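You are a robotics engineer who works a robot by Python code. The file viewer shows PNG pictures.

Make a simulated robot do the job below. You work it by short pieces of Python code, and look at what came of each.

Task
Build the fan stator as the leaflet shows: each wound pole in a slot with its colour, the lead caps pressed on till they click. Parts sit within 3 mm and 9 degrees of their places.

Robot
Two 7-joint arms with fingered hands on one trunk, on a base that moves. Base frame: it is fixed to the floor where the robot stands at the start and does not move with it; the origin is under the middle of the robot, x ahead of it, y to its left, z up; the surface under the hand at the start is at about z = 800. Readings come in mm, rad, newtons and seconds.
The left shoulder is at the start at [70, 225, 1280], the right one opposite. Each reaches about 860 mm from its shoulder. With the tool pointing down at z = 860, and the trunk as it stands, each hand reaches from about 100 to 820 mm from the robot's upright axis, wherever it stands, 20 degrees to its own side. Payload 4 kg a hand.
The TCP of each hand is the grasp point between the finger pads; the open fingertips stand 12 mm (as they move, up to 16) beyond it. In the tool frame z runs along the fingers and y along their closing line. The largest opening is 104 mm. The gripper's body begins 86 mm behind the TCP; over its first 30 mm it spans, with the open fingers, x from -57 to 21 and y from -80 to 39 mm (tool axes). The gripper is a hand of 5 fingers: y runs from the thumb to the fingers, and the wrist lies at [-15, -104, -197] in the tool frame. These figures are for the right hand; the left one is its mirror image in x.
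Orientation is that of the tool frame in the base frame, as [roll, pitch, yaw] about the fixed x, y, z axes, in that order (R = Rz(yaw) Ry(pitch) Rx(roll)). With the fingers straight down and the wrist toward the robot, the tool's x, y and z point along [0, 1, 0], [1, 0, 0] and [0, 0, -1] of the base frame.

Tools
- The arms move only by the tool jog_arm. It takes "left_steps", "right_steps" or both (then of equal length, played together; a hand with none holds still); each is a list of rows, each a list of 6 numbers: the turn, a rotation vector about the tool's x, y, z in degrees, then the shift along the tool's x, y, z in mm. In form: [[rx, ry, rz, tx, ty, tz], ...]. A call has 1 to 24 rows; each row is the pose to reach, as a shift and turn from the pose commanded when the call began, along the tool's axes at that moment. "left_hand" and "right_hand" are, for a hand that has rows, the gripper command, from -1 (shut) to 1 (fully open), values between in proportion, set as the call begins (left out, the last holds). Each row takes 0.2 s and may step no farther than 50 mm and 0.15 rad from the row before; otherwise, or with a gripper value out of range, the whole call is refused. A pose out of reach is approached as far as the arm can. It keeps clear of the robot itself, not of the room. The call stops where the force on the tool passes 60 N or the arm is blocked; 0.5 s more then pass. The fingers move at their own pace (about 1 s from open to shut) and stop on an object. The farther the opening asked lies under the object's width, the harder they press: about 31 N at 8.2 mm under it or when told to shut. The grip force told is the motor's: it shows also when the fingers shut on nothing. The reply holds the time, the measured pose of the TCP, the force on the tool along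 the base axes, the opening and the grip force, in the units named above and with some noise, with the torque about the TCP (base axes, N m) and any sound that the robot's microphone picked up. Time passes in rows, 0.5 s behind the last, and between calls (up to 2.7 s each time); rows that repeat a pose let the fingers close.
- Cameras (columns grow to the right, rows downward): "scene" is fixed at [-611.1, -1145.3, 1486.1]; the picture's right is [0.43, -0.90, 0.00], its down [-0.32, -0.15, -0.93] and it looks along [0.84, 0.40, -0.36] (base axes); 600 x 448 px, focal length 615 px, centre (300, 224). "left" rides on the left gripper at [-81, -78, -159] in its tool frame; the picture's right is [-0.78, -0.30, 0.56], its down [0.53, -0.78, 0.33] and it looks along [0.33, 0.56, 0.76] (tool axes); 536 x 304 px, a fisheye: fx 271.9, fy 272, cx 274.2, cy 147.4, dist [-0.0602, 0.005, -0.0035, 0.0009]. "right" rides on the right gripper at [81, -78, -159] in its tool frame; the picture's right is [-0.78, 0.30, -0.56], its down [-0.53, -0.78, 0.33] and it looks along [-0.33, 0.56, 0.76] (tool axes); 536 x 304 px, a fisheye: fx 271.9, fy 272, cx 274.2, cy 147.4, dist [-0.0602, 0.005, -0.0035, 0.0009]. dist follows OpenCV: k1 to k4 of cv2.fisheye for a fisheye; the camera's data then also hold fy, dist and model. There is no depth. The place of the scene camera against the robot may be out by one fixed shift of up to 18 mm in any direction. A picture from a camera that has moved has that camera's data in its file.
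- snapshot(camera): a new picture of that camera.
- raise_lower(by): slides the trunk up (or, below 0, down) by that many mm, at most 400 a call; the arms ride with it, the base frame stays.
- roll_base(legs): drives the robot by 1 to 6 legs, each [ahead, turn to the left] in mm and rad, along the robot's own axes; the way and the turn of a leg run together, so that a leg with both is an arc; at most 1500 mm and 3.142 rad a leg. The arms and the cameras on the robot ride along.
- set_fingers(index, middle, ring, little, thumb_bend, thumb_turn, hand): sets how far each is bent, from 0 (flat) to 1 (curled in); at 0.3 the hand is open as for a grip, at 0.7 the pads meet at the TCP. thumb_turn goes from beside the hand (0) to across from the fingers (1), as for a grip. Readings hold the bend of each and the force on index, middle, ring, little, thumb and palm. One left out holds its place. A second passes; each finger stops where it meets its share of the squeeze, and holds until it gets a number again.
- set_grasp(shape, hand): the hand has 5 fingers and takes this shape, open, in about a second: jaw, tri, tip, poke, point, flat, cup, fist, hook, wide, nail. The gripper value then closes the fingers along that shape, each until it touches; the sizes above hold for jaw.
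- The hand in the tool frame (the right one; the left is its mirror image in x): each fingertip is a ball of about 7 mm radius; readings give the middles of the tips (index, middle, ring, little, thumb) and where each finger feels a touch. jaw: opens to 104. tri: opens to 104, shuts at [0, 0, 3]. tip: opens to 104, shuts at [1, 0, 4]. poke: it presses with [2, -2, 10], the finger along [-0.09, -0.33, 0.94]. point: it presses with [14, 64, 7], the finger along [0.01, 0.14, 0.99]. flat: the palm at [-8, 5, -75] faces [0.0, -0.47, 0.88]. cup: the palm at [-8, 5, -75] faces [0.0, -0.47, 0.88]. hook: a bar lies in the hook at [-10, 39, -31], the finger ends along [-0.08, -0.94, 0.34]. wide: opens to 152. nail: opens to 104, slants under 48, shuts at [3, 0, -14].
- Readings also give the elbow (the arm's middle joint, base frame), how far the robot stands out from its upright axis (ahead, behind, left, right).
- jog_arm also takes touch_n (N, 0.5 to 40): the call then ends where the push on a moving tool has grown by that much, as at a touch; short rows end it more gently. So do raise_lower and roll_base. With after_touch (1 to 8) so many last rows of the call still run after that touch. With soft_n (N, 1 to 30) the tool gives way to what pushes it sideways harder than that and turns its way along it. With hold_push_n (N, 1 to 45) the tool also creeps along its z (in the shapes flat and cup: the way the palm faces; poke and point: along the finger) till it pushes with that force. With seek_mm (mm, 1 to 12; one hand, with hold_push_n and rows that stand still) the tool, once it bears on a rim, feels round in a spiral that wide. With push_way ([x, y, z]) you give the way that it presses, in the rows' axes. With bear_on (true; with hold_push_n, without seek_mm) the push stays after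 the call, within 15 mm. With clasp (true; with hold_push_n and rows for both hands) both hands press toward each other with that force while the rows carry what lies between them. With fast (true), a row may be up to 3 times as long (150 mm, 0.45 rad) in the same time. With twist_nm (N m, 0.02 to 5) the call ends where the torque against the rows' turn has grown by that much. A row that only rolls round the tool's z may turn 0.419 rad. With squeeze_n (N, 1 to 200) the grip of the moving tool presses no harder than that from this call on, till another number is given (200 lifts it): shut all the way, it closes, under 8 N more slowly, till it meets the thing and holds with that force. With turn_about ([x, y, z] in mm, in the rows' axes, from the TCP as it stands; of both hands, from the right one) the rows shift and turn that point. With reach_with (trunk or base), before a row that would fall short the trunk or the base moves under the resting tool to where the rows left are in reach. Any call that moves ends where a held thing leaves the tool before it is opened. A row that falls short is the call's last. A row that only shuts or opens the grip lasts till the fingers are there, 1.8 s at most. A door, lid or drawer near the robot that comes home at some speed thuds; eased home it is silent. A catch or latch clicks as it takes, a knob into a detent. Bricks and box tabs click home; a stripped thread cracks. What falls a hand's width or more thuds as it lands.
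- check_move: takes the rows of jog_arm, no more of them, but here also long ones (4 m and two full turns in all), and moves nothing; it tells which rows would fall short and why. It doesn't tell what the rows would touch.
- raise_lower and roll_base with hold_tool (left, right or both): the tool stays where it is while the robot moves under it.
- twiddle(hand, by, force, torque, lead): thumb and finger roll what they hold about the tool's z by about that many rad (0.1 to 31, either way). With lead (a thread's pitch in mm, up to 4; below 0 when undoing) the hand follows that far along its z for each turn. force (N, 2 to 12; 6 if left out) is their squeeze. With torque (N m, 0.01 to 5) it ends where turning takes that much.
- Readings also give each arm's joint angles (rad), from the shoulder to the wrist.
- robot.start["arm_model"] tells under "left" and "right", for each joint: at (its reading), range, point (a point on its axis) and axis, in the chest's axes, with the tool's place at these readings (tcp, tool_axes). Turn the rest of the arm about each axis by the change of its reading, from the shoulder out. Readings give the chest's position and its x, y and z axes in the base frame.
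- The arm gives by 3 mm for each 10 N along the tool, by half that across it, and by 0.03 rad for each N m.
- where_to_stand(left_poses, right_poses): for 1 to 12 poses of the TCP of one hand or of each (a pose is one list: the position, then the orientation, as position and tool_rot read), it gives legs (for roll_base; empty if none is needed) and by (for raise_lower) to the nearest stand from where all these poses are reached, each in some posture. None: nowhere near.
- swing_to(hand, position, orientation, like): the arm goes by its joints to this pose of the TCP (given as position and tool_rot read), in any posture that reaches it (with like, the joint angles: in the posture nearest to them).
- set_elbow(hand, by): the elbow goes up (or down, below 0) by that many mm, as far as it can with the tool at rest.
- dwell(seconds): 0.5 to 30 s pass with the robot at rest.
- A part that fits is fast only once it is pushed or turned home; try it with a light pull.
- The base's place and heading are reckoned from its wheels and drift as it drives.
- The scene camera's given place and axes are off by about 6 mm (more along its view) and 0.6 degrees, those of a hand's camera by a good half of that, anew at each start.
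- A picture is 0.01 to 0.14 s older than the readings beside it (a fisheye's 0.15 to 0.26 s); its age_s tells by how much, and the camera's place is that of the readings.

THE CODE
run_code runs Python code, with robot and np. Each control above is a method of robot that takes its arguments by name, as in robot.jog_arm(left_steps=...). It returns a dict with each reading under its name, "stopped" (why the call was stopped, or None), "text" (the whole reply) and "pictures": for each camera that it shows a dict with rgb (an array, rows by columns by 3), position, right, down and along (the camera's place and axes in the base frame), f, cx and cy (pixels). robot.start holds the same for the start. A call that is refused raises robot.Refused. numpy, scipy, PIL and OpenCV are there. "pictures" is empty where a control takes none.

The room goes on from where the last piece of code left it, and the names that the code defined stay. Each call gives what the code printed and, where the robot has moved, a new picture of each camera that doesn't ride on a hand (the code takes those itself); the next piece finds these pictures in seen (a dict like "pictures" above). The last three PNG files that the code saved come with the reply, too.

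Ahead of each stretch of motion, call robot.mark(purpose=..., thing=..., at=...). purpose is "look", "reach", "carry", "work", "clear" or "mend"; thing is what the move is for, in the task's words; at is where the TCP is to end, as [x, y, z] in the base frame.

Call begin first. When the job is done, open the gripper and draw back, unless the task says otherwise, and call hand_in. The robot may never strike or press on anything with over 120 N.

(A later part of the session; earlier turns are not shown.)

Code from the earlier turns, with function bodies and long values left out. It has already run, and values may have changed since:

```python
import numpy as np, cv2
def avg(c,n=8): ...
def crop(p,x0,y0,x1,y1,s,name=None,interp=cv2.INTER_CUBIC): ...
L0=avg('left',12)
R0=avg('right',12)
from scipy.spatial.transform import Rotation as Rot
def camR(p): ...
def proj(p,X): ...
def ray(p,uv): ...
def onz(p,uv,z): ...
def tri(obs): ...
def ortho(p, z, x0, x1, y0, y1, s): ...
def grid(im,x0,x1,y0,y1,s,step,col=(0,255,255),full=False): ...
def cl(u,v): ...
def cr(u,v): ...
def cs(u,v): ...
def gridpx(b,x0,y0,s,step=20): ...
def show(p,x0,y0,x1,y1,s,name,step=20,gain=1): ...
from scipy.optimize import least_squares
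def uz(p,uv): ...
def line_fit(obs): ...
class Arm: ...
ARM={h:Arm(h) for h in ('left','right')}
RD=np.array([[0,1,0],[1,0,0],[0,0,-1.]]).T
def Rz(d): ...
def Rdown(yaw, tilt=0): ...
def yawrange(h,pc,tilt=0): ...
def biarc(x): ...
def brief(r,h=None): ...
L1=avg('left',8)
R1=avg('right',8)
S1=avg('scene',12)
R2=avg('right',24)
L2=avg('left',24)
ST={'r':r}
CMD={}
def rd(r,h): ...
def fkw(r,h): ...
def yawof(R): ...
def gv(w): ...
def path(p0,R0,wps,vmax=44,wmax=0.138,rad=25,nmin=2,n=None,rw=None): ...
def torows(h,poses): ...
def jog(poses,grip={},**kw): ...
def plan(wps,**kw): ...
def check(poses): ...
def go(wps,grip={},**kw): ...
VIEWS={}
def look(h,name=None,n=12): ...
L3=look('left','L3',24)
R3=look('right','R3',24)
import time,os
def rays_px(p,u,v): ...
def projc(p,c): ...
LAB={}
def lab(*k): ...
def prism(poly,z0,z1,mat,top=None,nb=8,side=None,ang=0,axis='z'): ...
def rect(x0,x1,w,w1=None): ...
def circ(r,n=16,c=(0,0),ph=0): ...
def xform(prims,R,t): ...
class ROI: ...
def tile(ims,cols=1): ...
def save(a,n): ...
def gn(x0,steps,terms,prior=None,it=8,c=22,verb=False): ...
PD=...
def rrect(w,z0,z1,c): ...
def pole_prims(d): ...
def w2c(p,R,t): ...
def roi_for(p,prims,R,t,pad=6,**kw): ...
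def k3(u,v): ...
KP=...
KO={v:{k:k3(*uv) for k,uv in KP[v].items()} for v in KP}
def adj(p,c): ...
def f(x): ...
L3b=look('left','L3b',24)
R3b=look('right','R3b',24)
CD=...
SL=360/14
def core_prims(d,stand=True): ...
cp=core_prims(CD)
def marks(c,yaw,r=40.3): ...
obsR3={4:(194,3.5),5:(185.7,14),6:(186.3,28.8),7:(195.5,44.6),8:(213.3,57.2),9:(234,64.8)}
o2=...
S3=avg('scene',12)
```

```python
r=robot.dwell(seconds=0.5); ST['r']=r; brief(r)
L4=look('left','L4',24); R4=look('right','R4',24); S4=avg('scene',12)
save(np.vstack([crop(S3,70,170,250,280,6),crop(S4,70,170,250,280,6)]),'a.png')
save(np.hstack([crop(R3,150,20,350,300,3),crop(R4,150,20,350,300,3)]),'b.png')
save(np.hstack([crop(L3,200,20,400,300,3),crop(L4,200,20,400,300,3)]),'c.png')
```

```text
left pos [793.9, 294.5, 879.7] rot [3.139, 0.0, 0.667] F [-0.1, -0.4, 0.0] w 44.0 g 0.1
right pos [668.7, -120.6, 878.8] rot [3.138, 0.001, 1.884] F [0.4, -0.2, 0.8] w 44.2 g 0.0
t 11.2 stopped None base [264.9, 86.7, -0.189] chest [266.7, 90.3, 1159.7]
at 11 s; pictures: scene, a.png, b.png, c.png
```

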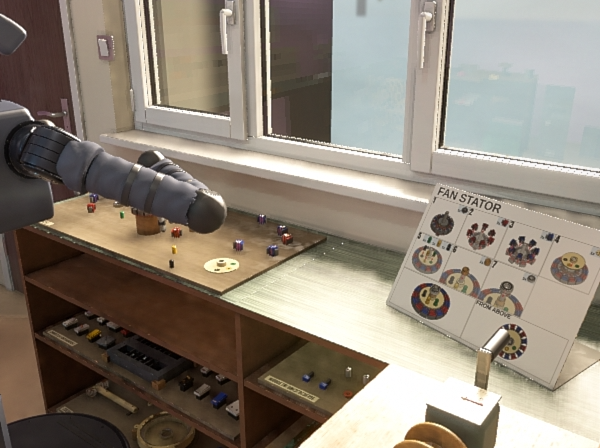

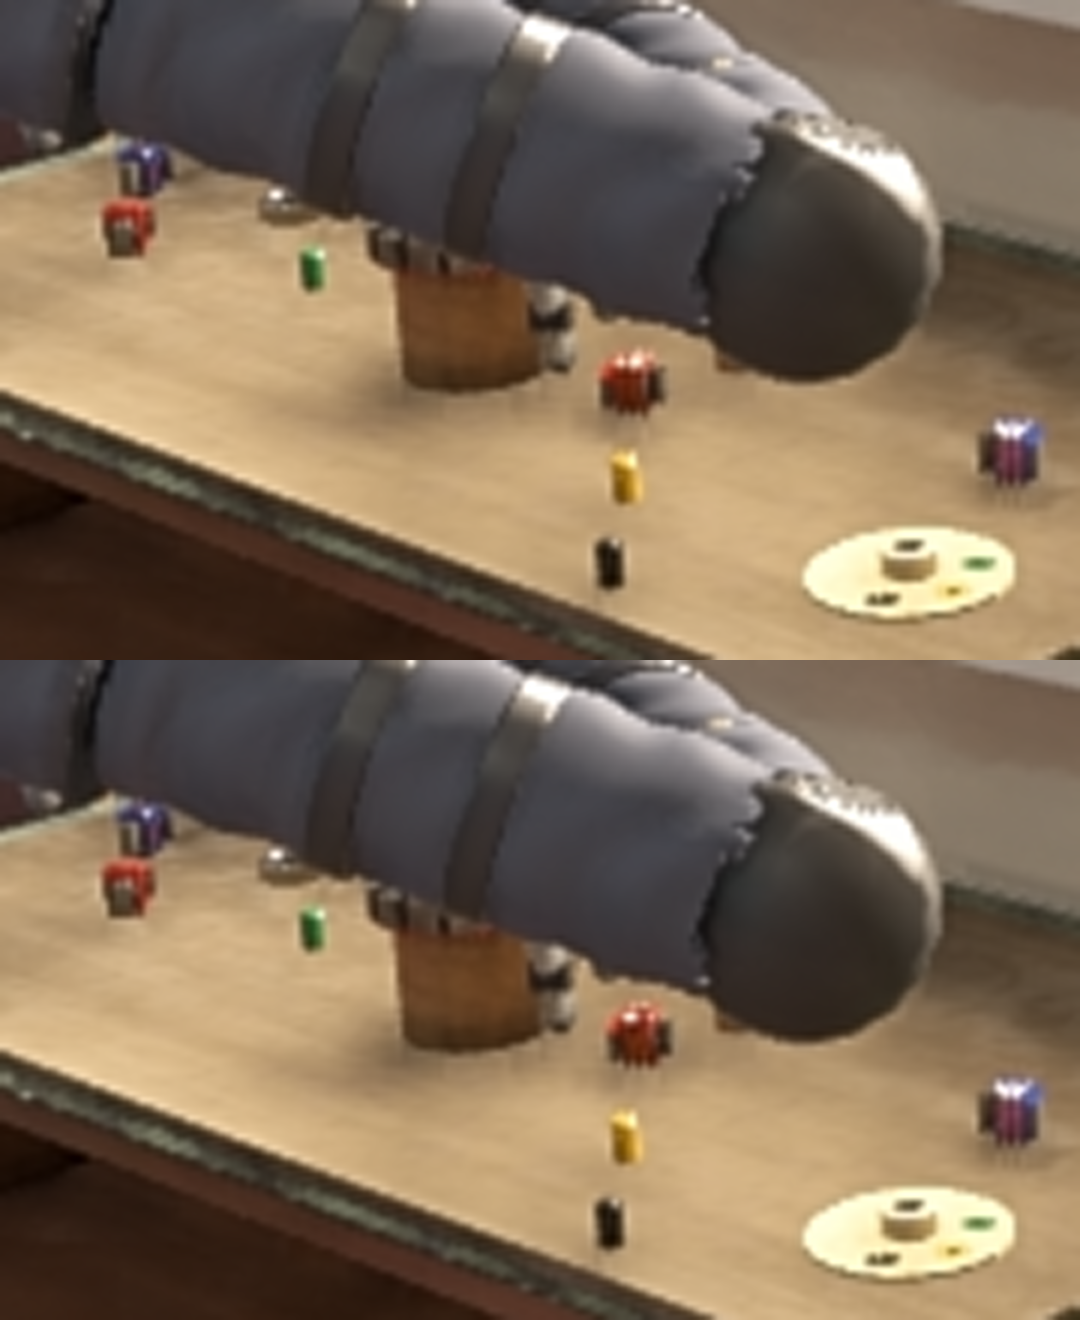

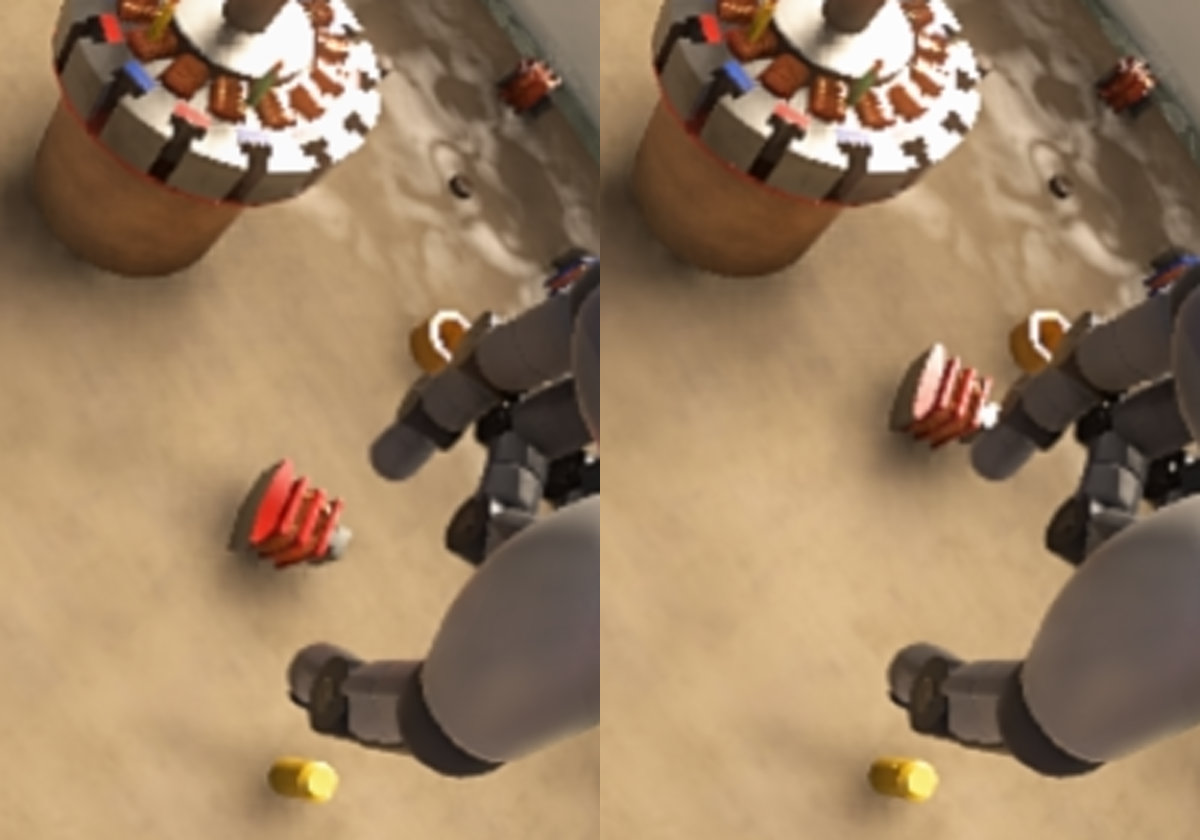

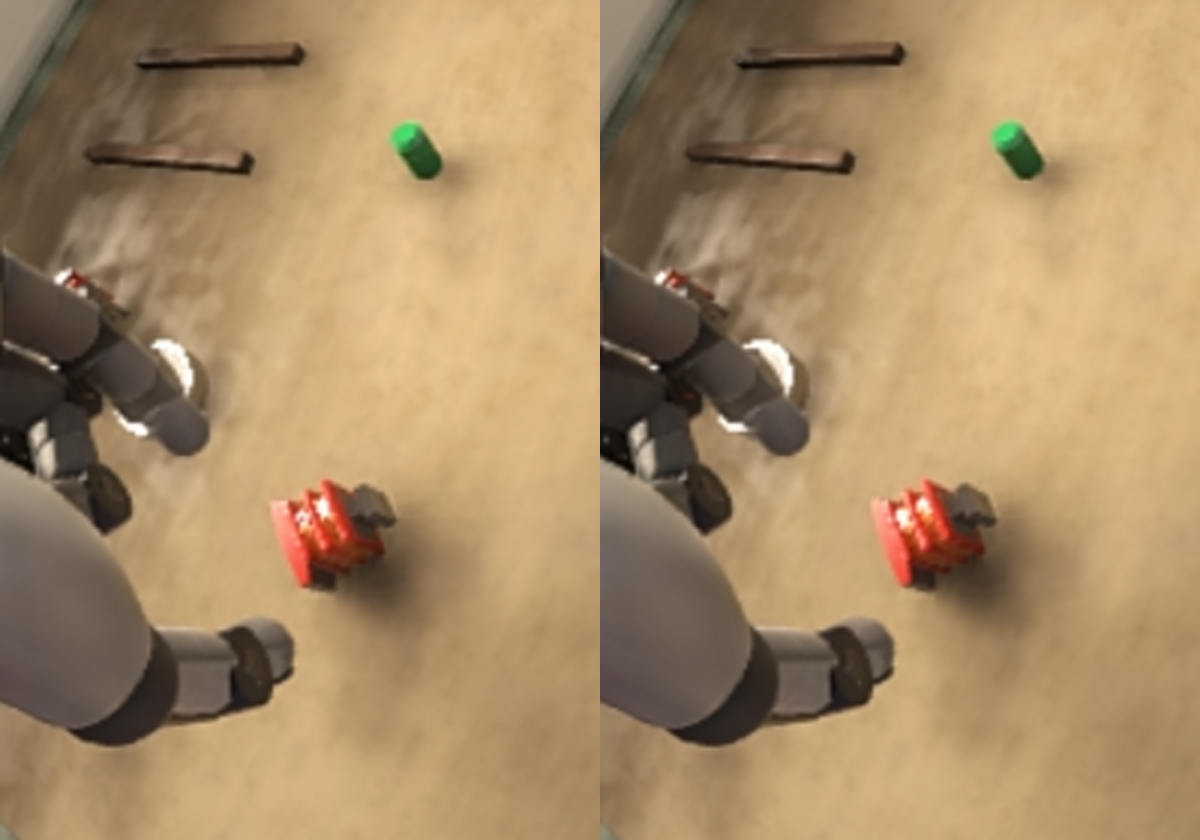

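```python
print(R3['position'],R4['position'],R3['along'],R4['along'],L3['position'],L4['position'])
del KO['R3']['R6']; del KO['R2']['R6']
# core marks from per-view model fits
def fit_core(p,x0,prims,mask=None,it=8,free=(1,1,1,1),ss=2,pad=3,c=22):
    roi=roi_for(p,prims[:-2],Rz(x0[3]),x0[:3],pad=pad,mask=mask,ss=ss,bg=16)
    x,f,C=gn(x0,np.array([.3,.3,.5,.5])*free,[(roi,lambda x:(prims,*w2c(p,Rz(x[3]),x[:3])),[0,1,2,3])],it=it,c=c)
    return x,f,roi,C
CF={}; ims=[]; t0=time.time()
for nm,p,x0 in [('R1',R1,(732,3,875,2)),('R2',R2,(732,5.7,875,2)),('R4',R4,(742,3,885,2))]:
    if nm=='R4':
        x0=least_squares(lambda x:np.concatenate([proj(p,marks(x[:3],x[3])[k])-obsR3[k] for k in obsR3]),x0).x; print(x0)
    x,f,roi,C=fit_core(p,np.array(x0,float),cp); print(nm,x.round(2),f,time.time()-t0); CF[nm]=(p,roi,x); ims.append(roi.view(4))
save(tile(ims),'a.png')
```

```text
[ 567.4  -66.7 1037.2] [ 567.5  -66.7 1037.3] [ 0.6345 -0.1472 -0.7588] [ 0.6343 -0.1476 -0.7589] [ 681.3  306.3 1038.4] [ 681.5  306.2 1038.1]
R1 [734.01   4.55 868.1    1.75] 12002.539859693878 2.5585970878601074
R2 [731.73   5.53 875.4    1.91] 22667.79719387755 4.437008619308472
[742.74217354   4.99059486 885.3734626    1.89086872]
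R4 [742.93   4.71 884.57   1.95] 39912.44387755102 9.115032434463501
at 11 s; pictures: a.png
```

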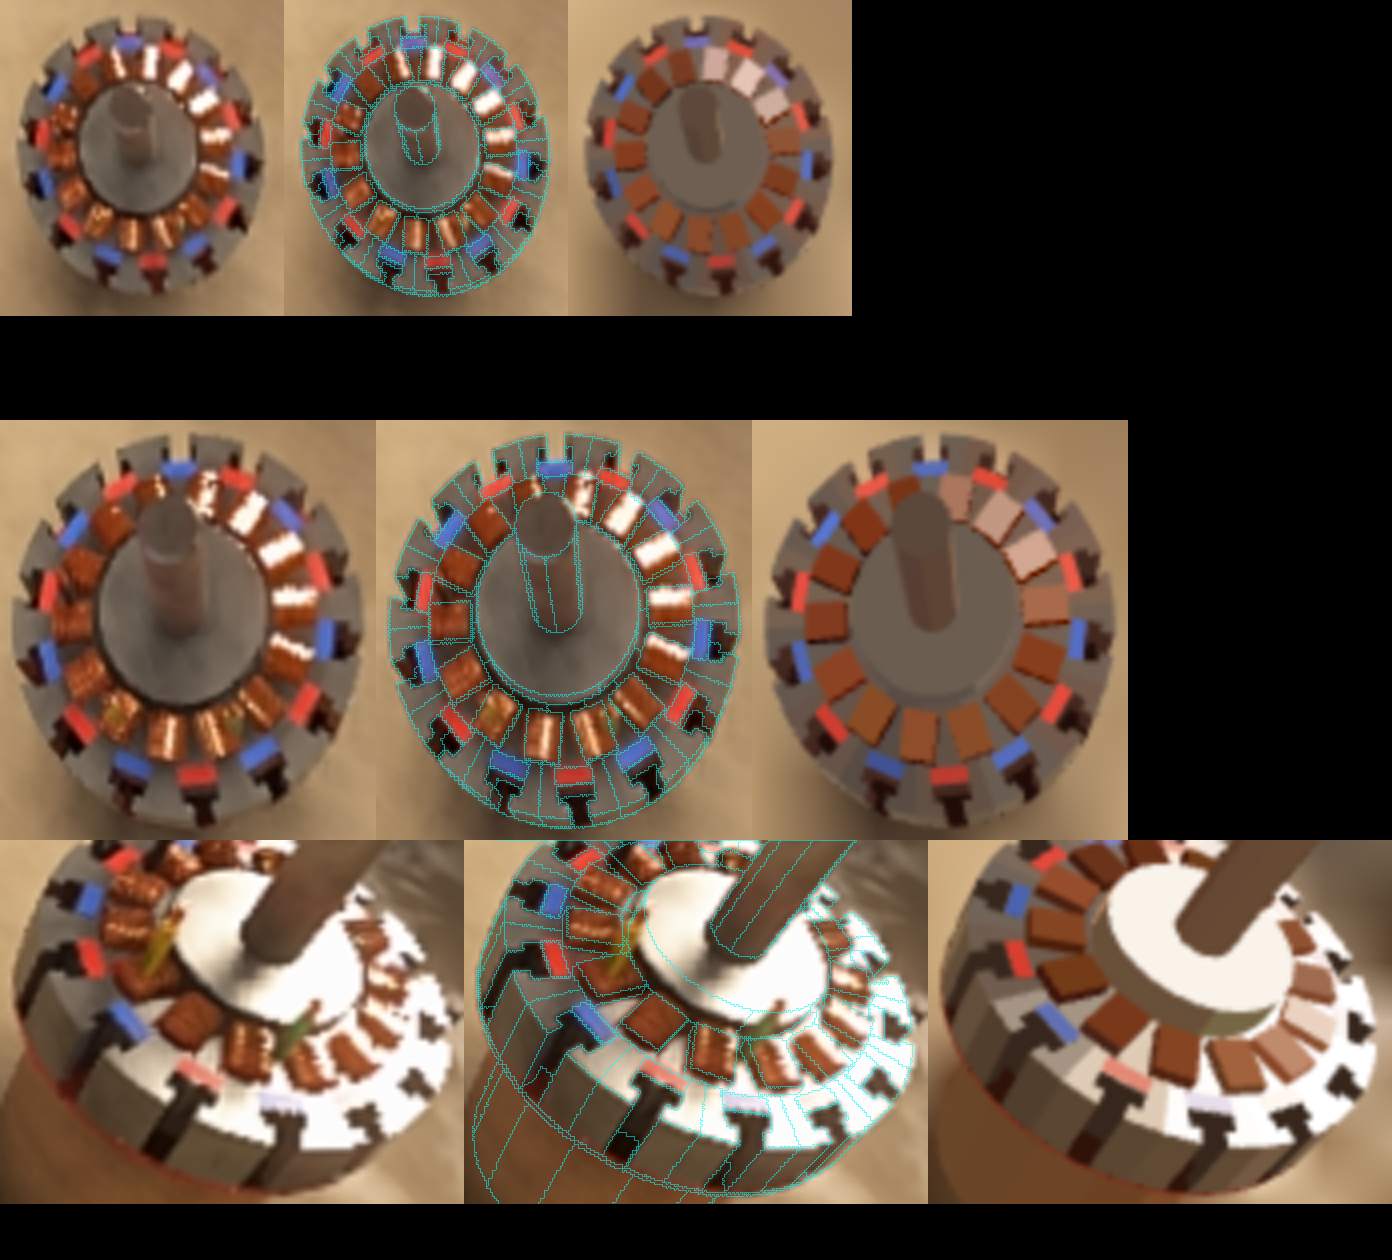

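```python
CD={k:v*0.95 for k,v in CD.items()}; CD['R']=48.; CD['hubH']=5.; CD['hubR']=22.3; CD['cH']=2.5; CD['shH']=58
keys=['T','h0','h1','hw','nw','m0','m1','mw','hubR','hubH','shR','shH','c0','c1','cw','cH','sR']
import functools
@functools.lru_cache(64)
def cprims(t): return core_prims({**CD,**dict(zip(keys,t))})
nk=len(keys); terms=[]; x0=[CD[k] for k in keys]; st=[.25]*nk; st[keys.index('shH')]=1; st[keys.index('T')]=.4
for i,nm in enumerate(['R2','R4']):
    p,roi,x=CF[nm]; x=x.copy(); x[:3]=p['position']+(x[:3]-p['position'])*48/50.5
    roi=roi_for(p,cprims(tuple(x0[:nk]))[:-2],Rz(x[3]),x[:3],pad=3,ss=3,bg=16)
    x0+=list(x); st+=[.3,.3,.5,.5]; o=nk+4*i
    terms.append((roi,lambda x,p=p,o=o:(cprims(tuple(x[:nk])),*w2c(p,Rz(x[o+3]),x[o:o+3])),list(range(nk))+list(range(o,o+4))))
t0=time.time(); x,f,C=gn(x0,st,terms,it=5,verb=True); print(time.time()-t0)
print({k:round(v,2) for k,v in zip(keys,x)},x[nk:].round(2))
CD.update(dict(zip(keys,x))); cp=core_prims(CD); xc=x.copy()
save(tile([t[0].view(4) for t in terms]),'a.png')
```

```text
0 55058.6 2
1 53682.4 2
2 53544.3 2
3 53375.9 1
4 53352.2 1
41.287399768829346
{'T': np.float64(16.26), 'h0': np.float64(40.21), 'h1': np.float64(44.0), 'hw': np.float64(9.35), 'nw': np.float64(5.37), 'm0': np.float64(35.94), 'm1': np.float64(40.46), 'mw': np.float64(9.81), 'hubR': np.float64(22.27), 'hubH': np.float64(5.73), 'shR': np.float64(7.03), 'shH': np.float64(53.85), 'c0': np.float64(24.55), 'c1': np.float64(35.3), 'cw': np.float64(9.24), 'cH': np.float64(3.77), 'sR': np.float64(32.11)} [727.95   2.94 889.     1.95 734.09   1.07 892.2    1.91]
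at 11 s; pictures: a.png
```

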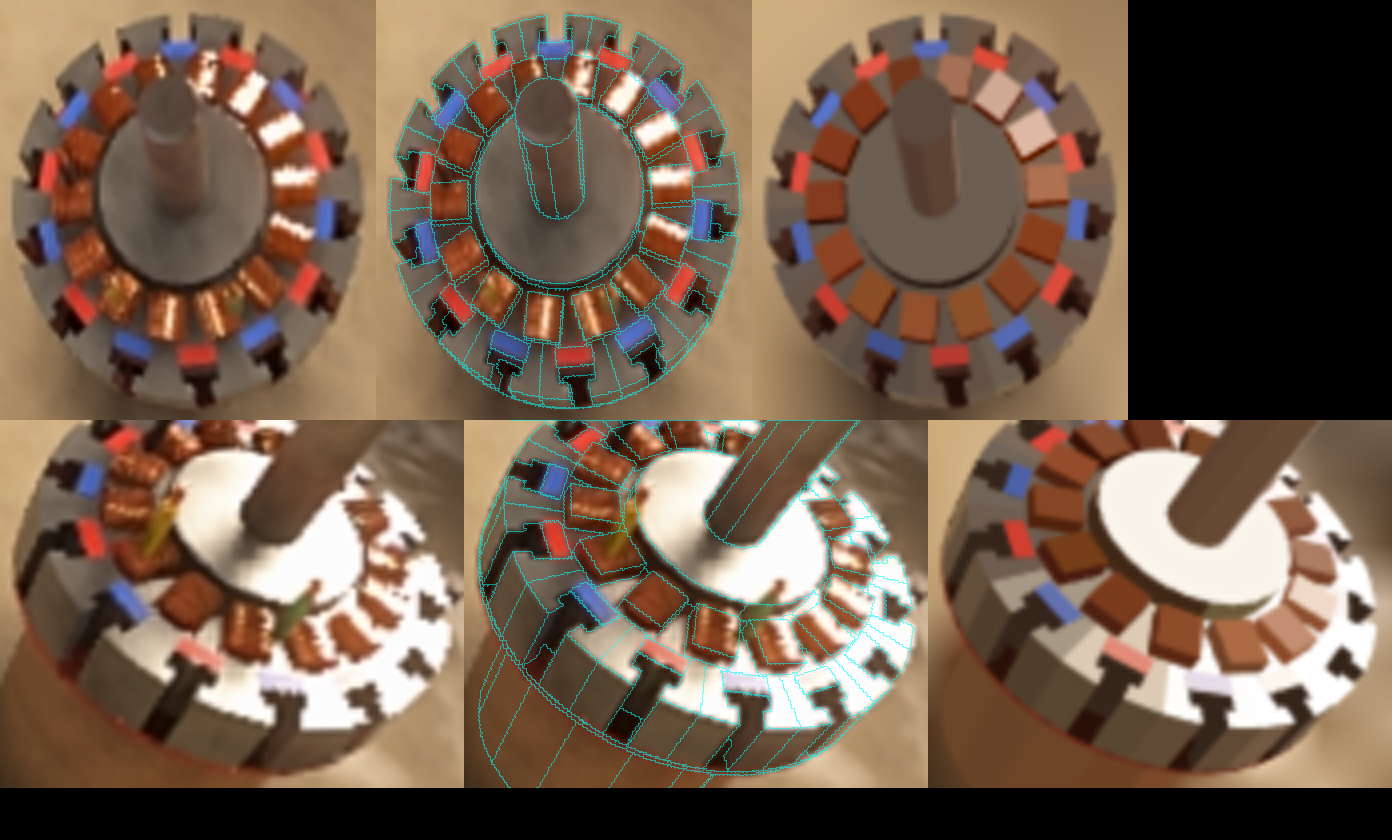

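```python
ZT=818.
PD={k:v*0.95 for k,v in PD.items()}; PD.update(H=23.,sz0=3.5,sz1=19.5,cz1=21.5,tz0=3.5,tz1=19.5)
pp=pole_prims(PD)
def fit_pole(p,uv,yaw,z=None,prims=None,mask=None,srch=(-2,0,2),dyaw=(0,),pad=7,X=None):
    z=ZT if z is None else z; prims=prims or pp
    if X is None: X=onz(p,uv,z+PD['H'])
    roi=roi_for(p,prims,Rz(yaw),[X[0],X[1],z],pad=pad,mask=mask); best=None
    for dx in srch:
        for dy in srch:
            for da in dyaw:
                x=np.array([X[0]+dx,X[1]+dy,yaw+da]); roi.W=roi.m.copy(); roi.model(prims,*w2c(p,Rz(x[2]),[x[0],x[1],z])); f=roi.reweight()
                if best is None or f<best[0]: best=(f,x)
    x,f,C=gn(best[1],[.3,.3,1.5],[(roi,lambda x:(prims,*w2c(p,Rz(x[2]),[x[0],x[1],z])),[0,1,2])])
    return x,f,roi
PF={}
for nm,p,uv,yaw in [('R1L4',L4,(303.3,193.2),38),('R6R3',R3,(254,191.3),108),('R6R2',R2,k3(534,775),108),('R1L2',L2,k3(1120,786),37),('R2L2',L2,k3(1079,486),140),('B1L2',L2,k3(938,731),15)]:
    x,f,roi=fit_pole(p,np.array(uv),yaw,srch=(-1,0,1)); PF[nm]=(p,roi,x); print(nm,x.round(1),round(f))
pkeys=[k for k in PD]
@functools.lru_cache(64)
def pprims(t): return pole_prims(dict(zip(pkeys,t)))
nk=len(pkeys); terms=[]; x0=[PD[k] for k in pkeys]; st=[.25]*nk
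for i,nm in enumerate(PF):
    p,roi,x=PF[nm]; x0+=list(x); st+=[.3,.3,1.5]; o=nk+3*i
    terms.append((roi,lambda x,p=p,o=o:(pprims(tuple(x[:nk])),*w2c(p,Rz(x[o+2]),[x[o],x[o+1],ZT])),list(range(nk))+list(range(o,o+3))))
xi=np.array(x0)
t0=time.time(); x,f,C=gn(x0,st,terms,prior=lambda x:(x[:nk]-xi[:nk])/0.5,it=12,verb=True); print(time.time()-t0)
print({k:round(float(v),2) for k,v in zip(pkeys,x)},x[nk:].round(2))
PD.update(dict(zip(pkeys,x))); pp=pole_prims(PD); xp=x.copy()
save(tile([t[0].view(8) for t in terms[:3]]),'b.png'); save(tile([t[0].view(8) for t in terms[3:]]),'c.png')
```

```text
R1L4 [793.5 284.3  36.5] 4512
R6R3 [ 680.9 -116.7  107. ] 3975
R6R2 [ 665.3 -117.8  107.8] 1473
R1L2 [790.6 287.1  36.2] 1008
R2L2 [925.7 218.7 139.9] 790
B1L2 [872.9 355.   13.6] 1233
0 11598.2 2
1 10964.1 2
2 10494.7 2
3 10247.8 2
4 9979.4 2
5 9886.8 2
6 9772.2 2
7 9678.5 2
8 9613.7 2
9 9555.2 1
10 9524.7 2
11 9516.9 0.4
20.2381751537323
{'H': 25.84, 'W': 17.55, 'ft': 2.36, 'Lc': 15.06, 'cw': 16.51, 'cz': 0.86, 'ch': 5.15, 's0': 16.03, 's1': 21.15, 'se': 20.1, 'sw': 25.55, 'sz0': 3.84, 'sz1': 17.24, 'cz1': 21.15, 't0': -8.01, 't1': -4.6, 'tw': 9.13, 'nw': 5.33, 'tz0': 3.04, 'tz1': 19.52, 'pw': 16.09, 'pt': 0.45, 'fc': 1.42} [ 793.73  284.59   36.58  681.07 -116.78  107.41  665.67 -117.77  107.54
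  790.18  287.07   37.15  924.97  219.23  138.02  872.35  354.89   14.83]
at 11 s; pictures: b.png, c.png
```

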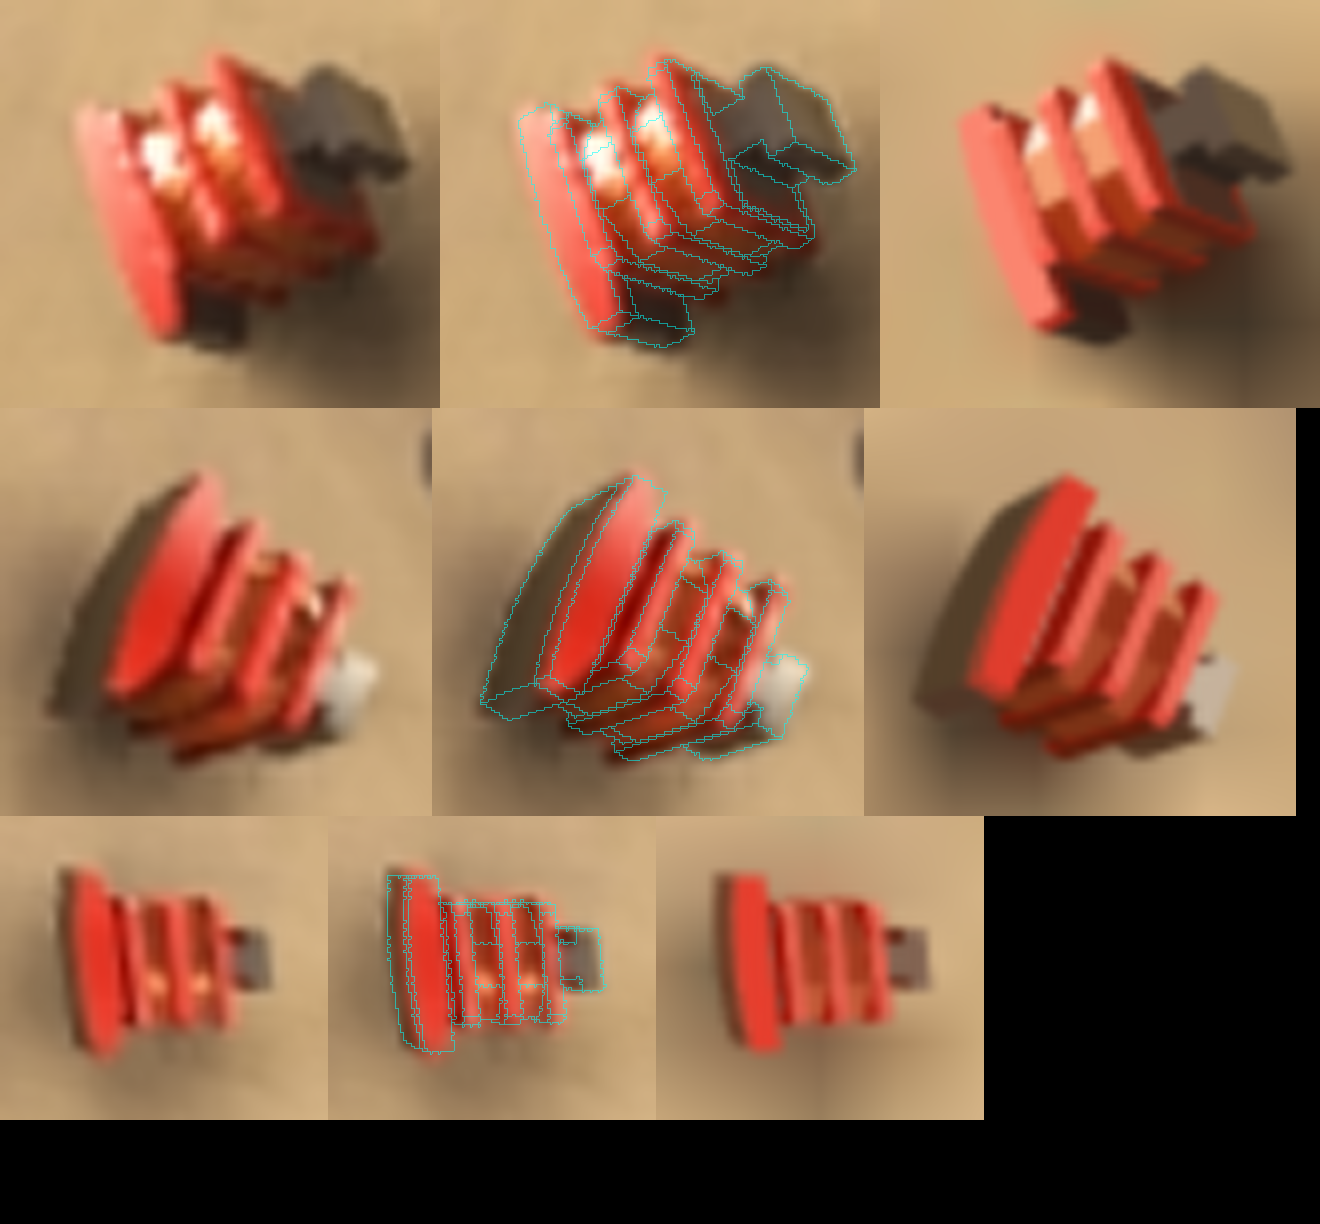

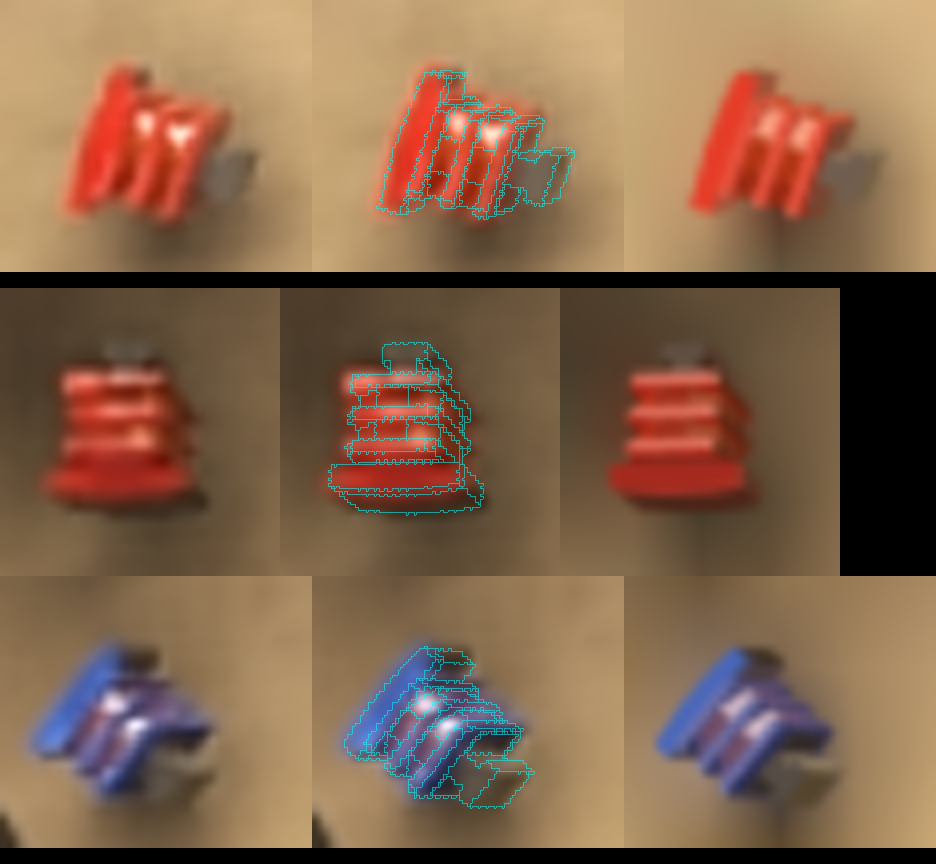

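```python
MNT={}
for h,sg in (('left',-1),('right',1)):
    A=np.array([[-0.7769,0.2962*sg,-0.5563*sg],[-0.5343*sg,-0.7775,0.332],[-0.3343*sg,0.5549,0.7617]]); u,_,vt=np.linalg.svd(A); MNT[h]=(np.array([81.*sg,-78.3,-158.8]),u@vt)
for q in (L0,R0): 
    print((camR(q)@RD).round(4))
def toolcam(p,h,cal=None):
    q=dict(p); q['position']=MNT[h][0].copy(); q['right'],q['down'],q['along']=MNT[h][1]
    return adj(q,cal) if cal is not None else q
ims=[]
for p,h in ((L4,'left'),(R4,'right'),(L2,'left'),(R2,'right')):
    tips=np.array(ST['r'][h+'_fingertips']) if p is L4 or p is R4 else np.array([[0,58.3,1.9],[0,0,0],[0,0,0],[0,0,0],[0,-60,1.6]])
    q=toolcam(p,h); row=[]
    for t in tips[[0,4]]:
        uv=proj(q,t); x0,y0=(uv-18).astype(int); y0=min(y0,304-36); im=crop(p,x0,y0,x0+36,y0+36,10); rr=7*272/np.linalg.norm(t-q['position'])
        cv2.circle(im,tuple(((uv-[x0,y0]+.5)*10).astype(int).tolist()),int(rr*10),(0,255,255),1); ims.append(gridpx(im,x0,y0,10,5)); print(h,t,uv.round(1),rr)
save(tile(ims,4),'a.png')
```

```text
[[-0.7769 -0.2954  0.5561]
 [ 0.5338 -0.7773  0.3329]
 [ 0.3339  0.5554  0.7616]]
[[-0.776   0.2968 -0.5566]
 [-0.5347 -0.7776  0.3309]
 [-0.3346  0.5543  0.7621]]
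left [-0.7 30.   4.1] [269.3 163.8] 9.00426245375048
left [ -0.4 -31.8   2.7] [294.1 236.8] 10.21519500288878
right [ 0.  30.   3.4] [280.3 164. ] 9.015829666654415
right [  0.3 -31.4   2.9] [254.5 236.4] 10.197871709035905
left [ 0.  58.3  1.9] [257.4 135.9] 8.427332460099862
left [  0.  -60.    1.6] [306.5 274.6] 10.541393053439371
right [ 0.  58.3  1.9] [291.  135.9] 8.427332460099862
right [  0.  -60.    1.6] [241.9 274.6] 10.541393053439371
at 11 s; pictures: a.png
```

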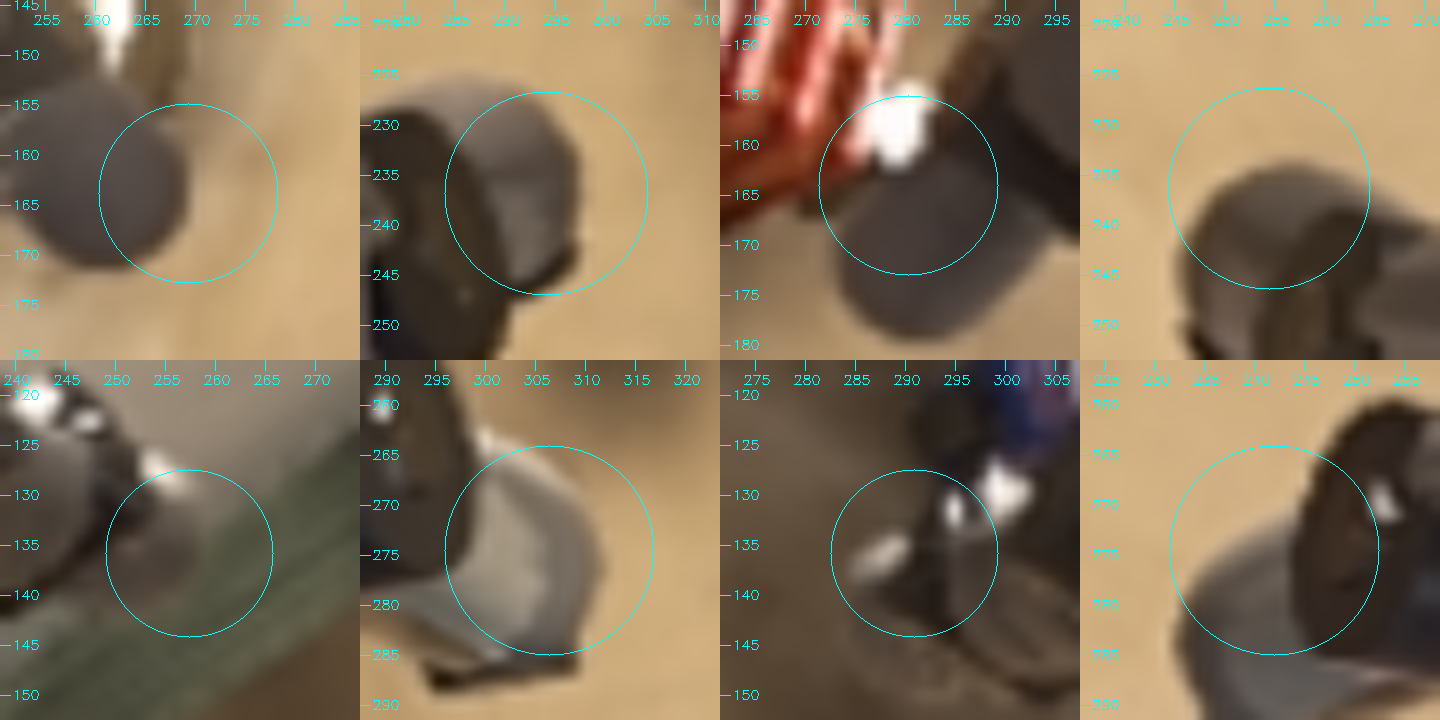

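```python
def blurk(A,h,w,sig): return cv2.GaussianBlur(A.reshape(h,w,-1),(0,0),sig,borderType=cv2.BORDER_REPLICATE).reshape(h*w,-1)
YC=np.array([[0.299,0.587,0.114],[-0.169,-0.331,0.5],[0.5,-0.419,-0.081]],np.float32); YCi=np.linalg.inv(YC).astype(np.float32)
SIG={'y':0.5,'c':1.0}
def _model(s,prims,Rc,tc):
    Lb=s.labels(prims,Rc,tc); cnt=np.bincount(Lb.ravel(),minlength=len(LAB)+1); cnt[0]=1; ids=np.nonzero(cnt)[0]; mp=np.zeros(len(cnt),np.int64); mp[ids]=np.arange(len(ids)); K=len(ids)
    C0=np.bincount((s.pix*K+mp[Lb]).ravel(),minlength=s.w*s.h*K).reshape(-1,K).astype(np.float32)/s.ss**2
    Y=s.I@YC.T; out=np.zeros_like(Y)
    for sig,ch in ((SIG['y'],[0]),(SIG['c'],[1,2])):
        C=blurk(C0,s.h,s.w,sig); A=np.hstack([C[:,1:],C[:,:1]*s.B]); Aw=A*s.W[:,None]
        G=(Aw.T@A).astype(float); b=(Aw.T@Y[:,ch]).astype(float); pri=(A.T@Y[:,ch])/(A.sum(0)[:,None]+1e-6); lam=s.ridge*10
        out[:,ch]=A@np.linalg.solve(G+lam*np.eye(len(G)),b+lam*pri).astype(np.float32)
    s.M=out@YCi.T; s.Lb=Lb; s.cov=1-C0[:,0]; return s.M
ROI.model=_model
for sy in (0.35,0.5,0.65,0.8):
    row=[]
    for sc in (0.6,0.9,1.2,1.5):
        SIG.update(y=sy,c=sc); row.append([round((t[0].model(*t[1](xp)),t[0].reweight())[1]/1e3) for t in terms[:4]])
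    print(sy,row)
```

```text
0.35 [[239, 210, 64, 50], [234, 207, 59, 45], [233, 206, 58, 44], [233, 207, 59, 46]]
0.5 [[217, 192, 58, 48], [211, 188, 54, 43], [209, 187, 52, 42], [209, 188, 52, 43]]
0.65 [[203, 182, 57, 48], [197, 177, 51, 44], [194, 176, 49, 42], [194, 177, 50, 44]]
0.8 [[198, 180, 59, 51], [191, 175, 54, 46], [188, 173, 51, 44], [188, 173, 52, 46]]
at 11 s; pictures: none, as the robot has not moved
```

```python
SIG.update(y=0.65,c=1.2)
VW=dict(L0=L0,R0=R0,L1=L1,R1=R1,L2=L2,R2=R2,L4=L4,R4=R4)
KO={v:{k:k3(*uv) for k,uv in KP[{'L4':'L3','R4':'R3'}.get(v,v)].items()} for v in VW if v not in('L0','R0')}
KO['L0']=dict(d1=cl(728,174),d2=cl(840,125),g=cl(574,452),b=cl(334,448),s=cl(994,168),r1=cl(508,352),r2=cl(611,306),y=cl(1285,337))
KO['R0']=dict(d1=cr(660,229),d2=cr(765,324),g=cr(290,135),s=cr(772,474),r1=cr(397,76),r2=cr(468,147),y=cr(731,842))
PL={'R1':('L0',cl(334,615),37),}
POBS=[('L1','R1',k3(1163,773),37),('L1','R2',k3(1129,540),139),('L1','R3',k3(977,648),-10),('L1','R4',k3(996,573),70),('L1','B1',k3(1014,735),15),('L1','B2',k3(981,465),185),('L1','R5',k3(1356,225),95),('L1','B3',k3(1505,222),-122),
('L2','R1',k3(1120,786),37),('L2','R2',k3(1079,486),139),('L2','R3',k3(890,624),-10),('L2','R4',k3(916,527),70),('L2','B1',k3(931,728),15),('L2','B2',k3(899,400),185),('L2','R5',k3(1351,110),95),('L2','B3',k3(1524,110),-122),
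('R1','R2',k3(163,165),139),('R1','R3',k3(70,103),-10),('R1','R4',k3(130,84),70),('R1','R5',k3(531,268),95),('R1','B3',k3(616,436),-122),('R1','B4',k3(798,428),-75),('R1','B5',k3(905,561),-120),
('R2','R2',k3(154,32),139),('R2','R5',k3(597,155),95),('R2','B3',k3(701,355),-122),('L4','R1',np.array([303.3,193.2]),37),('R4','R5',k3(984,135),95)]
ims=[]; t0=time.time(); PYAW={}
for v,n,uv,yaw in POBS:
    x,f,roi=fit_pole(VW[v],uv,yaw,srch=(-2,0,2),dyaw=(-12,0,12),pad=5)
    KO[v][n]=proj(VW[v],[x[0],x[1],ZT+16]); PYAW.setdefault(n,[]).append(round(float(x[2]),1)); im=roi.view(5); cv2.putText(im,v+n,(2,14),0,.5,(255,255,255),1); ims.append(im[:,:im.shape[1]*2//3])
print(PYAW,time.time()-t0); save(tile(ims,4),'a.png')
```

```text
{'R1': [37.1, 37.2, 36.6], 'R2': [139.0, 137.9, 140.0, 130.2], 'R3': [-8.6, -11.5, -8.5], 'R4': [74.4, 73.0, 83.3], 'B1': [14.3, 14.9], 'B2': [185.1, 186.9], 'R5': [84.2, 90.2, 94.2, 88.8, 98.6], 'B3': [-120.1, -120.8, -122.1, -120.6], 'B4': [-65.7], 'B5': [-108.9]} 9.807138681411743
at 11 s; pictures: none, as the robot has not moved
```

```python
save(tile(ims,4),'b.png')
CX={'R2':xc[-8:-4],'R4':xc[-4:]}
cims=[]
for v,x0 in [('R1',(730.3,2.1,887.7,1.8)),('L1',None),('L0',None),('R0',None),('R2',CX['R2']),('R4',CX['R4'])]:
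    p=VW[v]
    if x0 is None:
        uv={'L1':k3(1570,487),'L0':cl(897,262),'R0':cr(541,296)}[v]; X=onz(p,uv,896); x0=(X[0],X[1],890,2)
    x,f,roi,C=fit_core(p,np.array(x0,float),cp,free=(1,1,1 if v[0]=='R' and v!='R0' else 0,1),it=6); CX[v]=x; print(v,x.round(2)); cims.append(roi.view(3))
save(tile(cims,2),'a.png')
```

```text
R1 [730.32   2.07 887.5    1.83]
L1 [735.19   3.   890.     1.46]
L0 [746.04  -1.17 890.     1.64]
R0 [732.37  -2.18 890.     1.51]
R2 [727.9    2.89 889.18   1.99]
R4 [734.07   1.06 892.22   1.94]
at 11 s; pictures: none, as the robot has not moved
```

```python
ring=lambda s:np.array([Rz(a)@[40.*s,0,0] for a in (0,90,180,270)])
def corepts(x,s=1): return x[:3]+ring(s)@Rz(x[3]).T
COBS={v:proj(VW[v],corepts(CX[v])) for v in CX}
CW={'R1':0.12,'R2':0.12,'R4':0.15,'L1':0.7,'L0':0.7,'R0':0.7}
TIPS={'left':(np.array([-0.5,30,3.8]),np.array([260.3,162.6])),'right':(np.array([0,30,3.6]),np.array([281.7,170.7]))}
def runBA(verbose=True,extra=None):
    vs=list(VW); names=sorted({k for v in KO for k in KO[v]}); names=[k for k in names if sum(k in KO[v] for v in KO)>1]
    X0={k:tri([(VW[v],KO[v][k]) for v in KO if k in KO[v]])[0] for k in names}
    ispole=lambda k:k[0] in 'RB' and k[1:].isdigit()
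    nn=len(names); o1=12; o2=o1+3*nn; o3=o2+6*len(vs)
    def unpack(x): return {'L':x[:6],'R':x[6:12]},dict(zip(names,x[o1:o2].reshape(-1,3))),x[o2:o3].reshape(-1,6),x[o3:o3+4],x[o3+4],x[o3+5],x[o3+6:o3+9],x[o3+9:o3+12]
    def f(x):
        cal,X,nz,cx,sc,zt,bo,to=unpack(x); out=[x[:3]/0.35,x[3:6]/3.5,x[6:9]/0.35,x[9:12]/3.5,bo/[8,8,.7],to/1.0]
        for k in names:
            if ispole(k): out.append([(X[k][2]-zt-16)/0.2])
        for i,v in enumerate(vs):
            q=adj(VW[v],cal[v[0]]+nz[i]); out+= [nz[i,:3]/0.07,nz[i,3:]/0.7]
            T=(lambda P:P@Rz(bo[2]).T+[bo[0],bo[1],0]) if v in('L0','R0') else (lambda P:P)
            ks=[k for k in KO.get(v,{}) if k in X]
            if ks: out.append(((proj(q,T(np.array([X[k] for k in ks])))-np.array([KO[v][k] for k in ks]))/np.array([[0.3 if ispole(k) else 0.55] for k in ks])).ravel())
            if v in COBS: out.append(((proj(q,T(corepts(cx,sc)))-COBS[v])/CW[v]).ravel())
        for h,sg in (('left',-1),('right',1)):
            out.append((proj(toolcam(L4,h,cal[h[0].upper()]),TIPS[h][0]+to*[sg,1,1])-TIPS[h][1])/0.7)
        if extra: out.append(extra(*unpack(x)))
        return np.concatenate(out)
    s=least_squares(f,np.r_[np.zeros(12),np.concatenate([X0[k] for k in names]),np.zeros(6*len(vs)),[730,0,890,2],1,818,np.zeros(6)],loss='soft_l1',x_scale='jac')
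    sd=np.sqrt(np.diag(np.linalg.inv(s.jac.T@s.jac))); a=unpack(s.x); b=unpack(sd)
    if verbose:
        print('cost',s.cost,len(s.fun)-len(s.x))
        for k in 'LR': print(k,a[0][k].round(2),b[0][k].round(2))
        print('core',a[3].round(2),b[3].round(2),'scale',round(a[4],4),round(b[4],4),'zt',round(a[5],2),round(b[5],2),'base',a[6].round(2),'tipoff',a[7].round(2))
        print({k:a[1][k].round(1).tolist() for k in names})
        print({v:a[2][i].round(2).tolist() for i,v in enumerate(vs)})
    return a
BA=runBA()
```

```text
cost 57.06484227339057 156
L [-0.05 -0.32 -0.03  4.99  1.15  4.45] [0.18 0.22 0.14 1.34 1.18 2.42]
R [ 0.04 -0.05 -0.33 -0.76 -5.95 -0.15] [0.17 0.14 0.14 1.12 1.15 2.04]
core [733.6    4.68 896.76   1.63] [1.31 0.82 2.13 0.2 ] scale 0.9795 0.0042 zt 815.59 2.16 base [ 1.82  1.35 -0.42] tipoff [-0.09  0.43 -0.29]
{'B1': [869.6, 350.2, 831.6], 'B2': [1033.3, 260.5, 831.6], 'B3': [878.8, -143.2, 831.6], 'R1': [788.8, 283.4, 831.6], 'R2': [920.8, 216.0, 831.6], 'R3': [929.5, 334.6, 831.6], 'R4': [966.1, 292.8, 831.6], 'R5': [964.1, -57.0, 831.6], 'b': [873.9, 244.6, 825.2], 'd1': [884.4, -5.2, 818.4], 'd2': [870.6, -73.4, 818.5], 'g': [788.8, 155.2, 833.2], 'r1': [865.9, 148.7, 819.8], 'r2': [855.1, 94.2, 819.4], 's': [790.4, -112.1, 828.7], 'y': [629.5, -164.7, 836.4]}
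{'L0': [0.02, -0.02, -0.02, 0.08, 0.32, -0.14], 'R0': [-0.05, -0.05, -0.01, 0.5, -0.44, -0.18], 'L1': [-0.03, -0.02, 0.03, 0.45, -0.26, 0.31], 'R1': [-0.01, 0.07, 0.02, -0.05, 1.09, -0.42], 'L2': [0.02, 0.01, -0.04, -0.18, 0.35, 0.18], 'R2': [0.01, -0.0, -0.01, 0.54, -1.16, 0.71], 'L4': [-0.0, 0.01, 0.03, -0.07, -0.13, -0.22], 'R4': [0.03, -0.02, -0.0, -0.89, -0.1, 0.06]}
at 11 s; pictures: none, as the robot has not moved
```

```python
CAL={'left':BA[0]['L'].copy(),'right':BA[0]['R'].copy()}
ZT=815.6; CORE=BA[3].copy(); CORE[3]=1.85
CD0=dict(CD); CD={k:v*0.98 for k,v in CD0.items()}; CD['sH']=64; cp=core_prims(CD)
def meanR(Rs): return Rot.from_matrix(np.array(Rs)).mean().as_matrix()
def fused(r,h,pic=None):
    p1,R1_=rd(r,h); c=np.array(r['chest position']); A=np.array(r['chest axes']).T; p,R=ARM[h].fk(np.array(r[h+'_joint angles'])); p2=c+A@p; R2_=A@R
    ps=[p1,p2]; Rs=[R1_,R2_]
    if pic is not None:
        R3_=camR(pic).T@MNT[h][1]; ps.append(pic['position']-R3_@MNT[h][0]); Rs.append(R3_)
    return np.mean(ps,0),meanR(Rs),np.array(ps)
def setcam(q,h,p,R):
    t=toolcam(q,h,CAL[h]); q['position']=p+R@t['position']; q['right'],q['down'],q['along']=camR(t)@R.T; return q
def look(h,name=None,n=10):
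    q=avg(h,n); r=ST['r']; p,R,ps=fused(r,h,q); q['raw']={k:q[k] for k in('position','right','down','along')}; q['h']=h; q['r']=r; q['T']=(p,R); q['ps']=ps
    CMD[h]=(p.copy(),R.copy()); setcam(q,h,p,R)
    if name: VIEWS[name]=q
    return q
q=look('left','L5'); print(q['ps'].round(1)); q2=look('right','R5'); print(q2['ps'].round(1))
x,f,roi=fit_pole(q,None,37,X=(789,283.5)); print(x)
x2,f,roi2=fit_pole(q2,np.array([270.5,152.]),108); print(x2)
save(tile([roi.view(8),roi2.view(8)]),'a.png')
POLE={k:np.r_[v[:2],0] for k,v in BA[1].items() if k[0] in 'RB'}
for k,a in dict(R1=37,R2=139,R3=-9.5,R4=74,R5=90,B1=14.6,B2=186,B3=-121).items(): POLE[k][2]=a
POLE['R1']=x; POLE['R6']=x2
G=7.
tgt=np.array([x[0],x[1],ZT+PD['H']-G+3.5]); Rg=Rdown(x[2]-90); tgt=tgt+Rg@[0.5,0.7,0]
robot.mark(purpose='reach',thing='red wound pole',at=tgt.round(1).tolist())
r=go({'left':[(tgt+[0,0,18],Rg),(tgt,Rg)]},grip={'left':gv(36)},vmax=18)
q=look('left','L6'); show(q,200,130,360,290,6,'b.png',10); print(r['left_fingertips'])
```

```text
[[793.9 294.5 879.7]
 [794.2 296.5 880.2]
 [793.8 294.9 879.4]]
[[ 668.7 -120.6  878.8]
 [ 668.1 -119.6  877.8]
 [ 667.7 -119.8  879. ]]
[789.23955186 283.89247912  36.37316337]
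[ 732.13861943 -100.44744405  112.13869306]
L at [788.  282.5 838. ] d [-2.1 -1.1  0.1] dfk [-2.7 -1.5 -1. ] dR [ 0.01  0.15 -0.16] F [-0.7, -0.5, 0.1] w 34.7 g 0.0
  t 12.4 stop None chest z 1159.7 {"left joints allow a turn about the tool's z of": [2.967, -1.745]}
[[0.3, 24.8, 4.3], [9.3, -4.8, -47.2], [25.0, -6.4, -56.0], [36.8, -7.8, -61.9], [-0.1, -26.0, 2.9]]
at 12 s; pictures: scene, a.png, b.png
```

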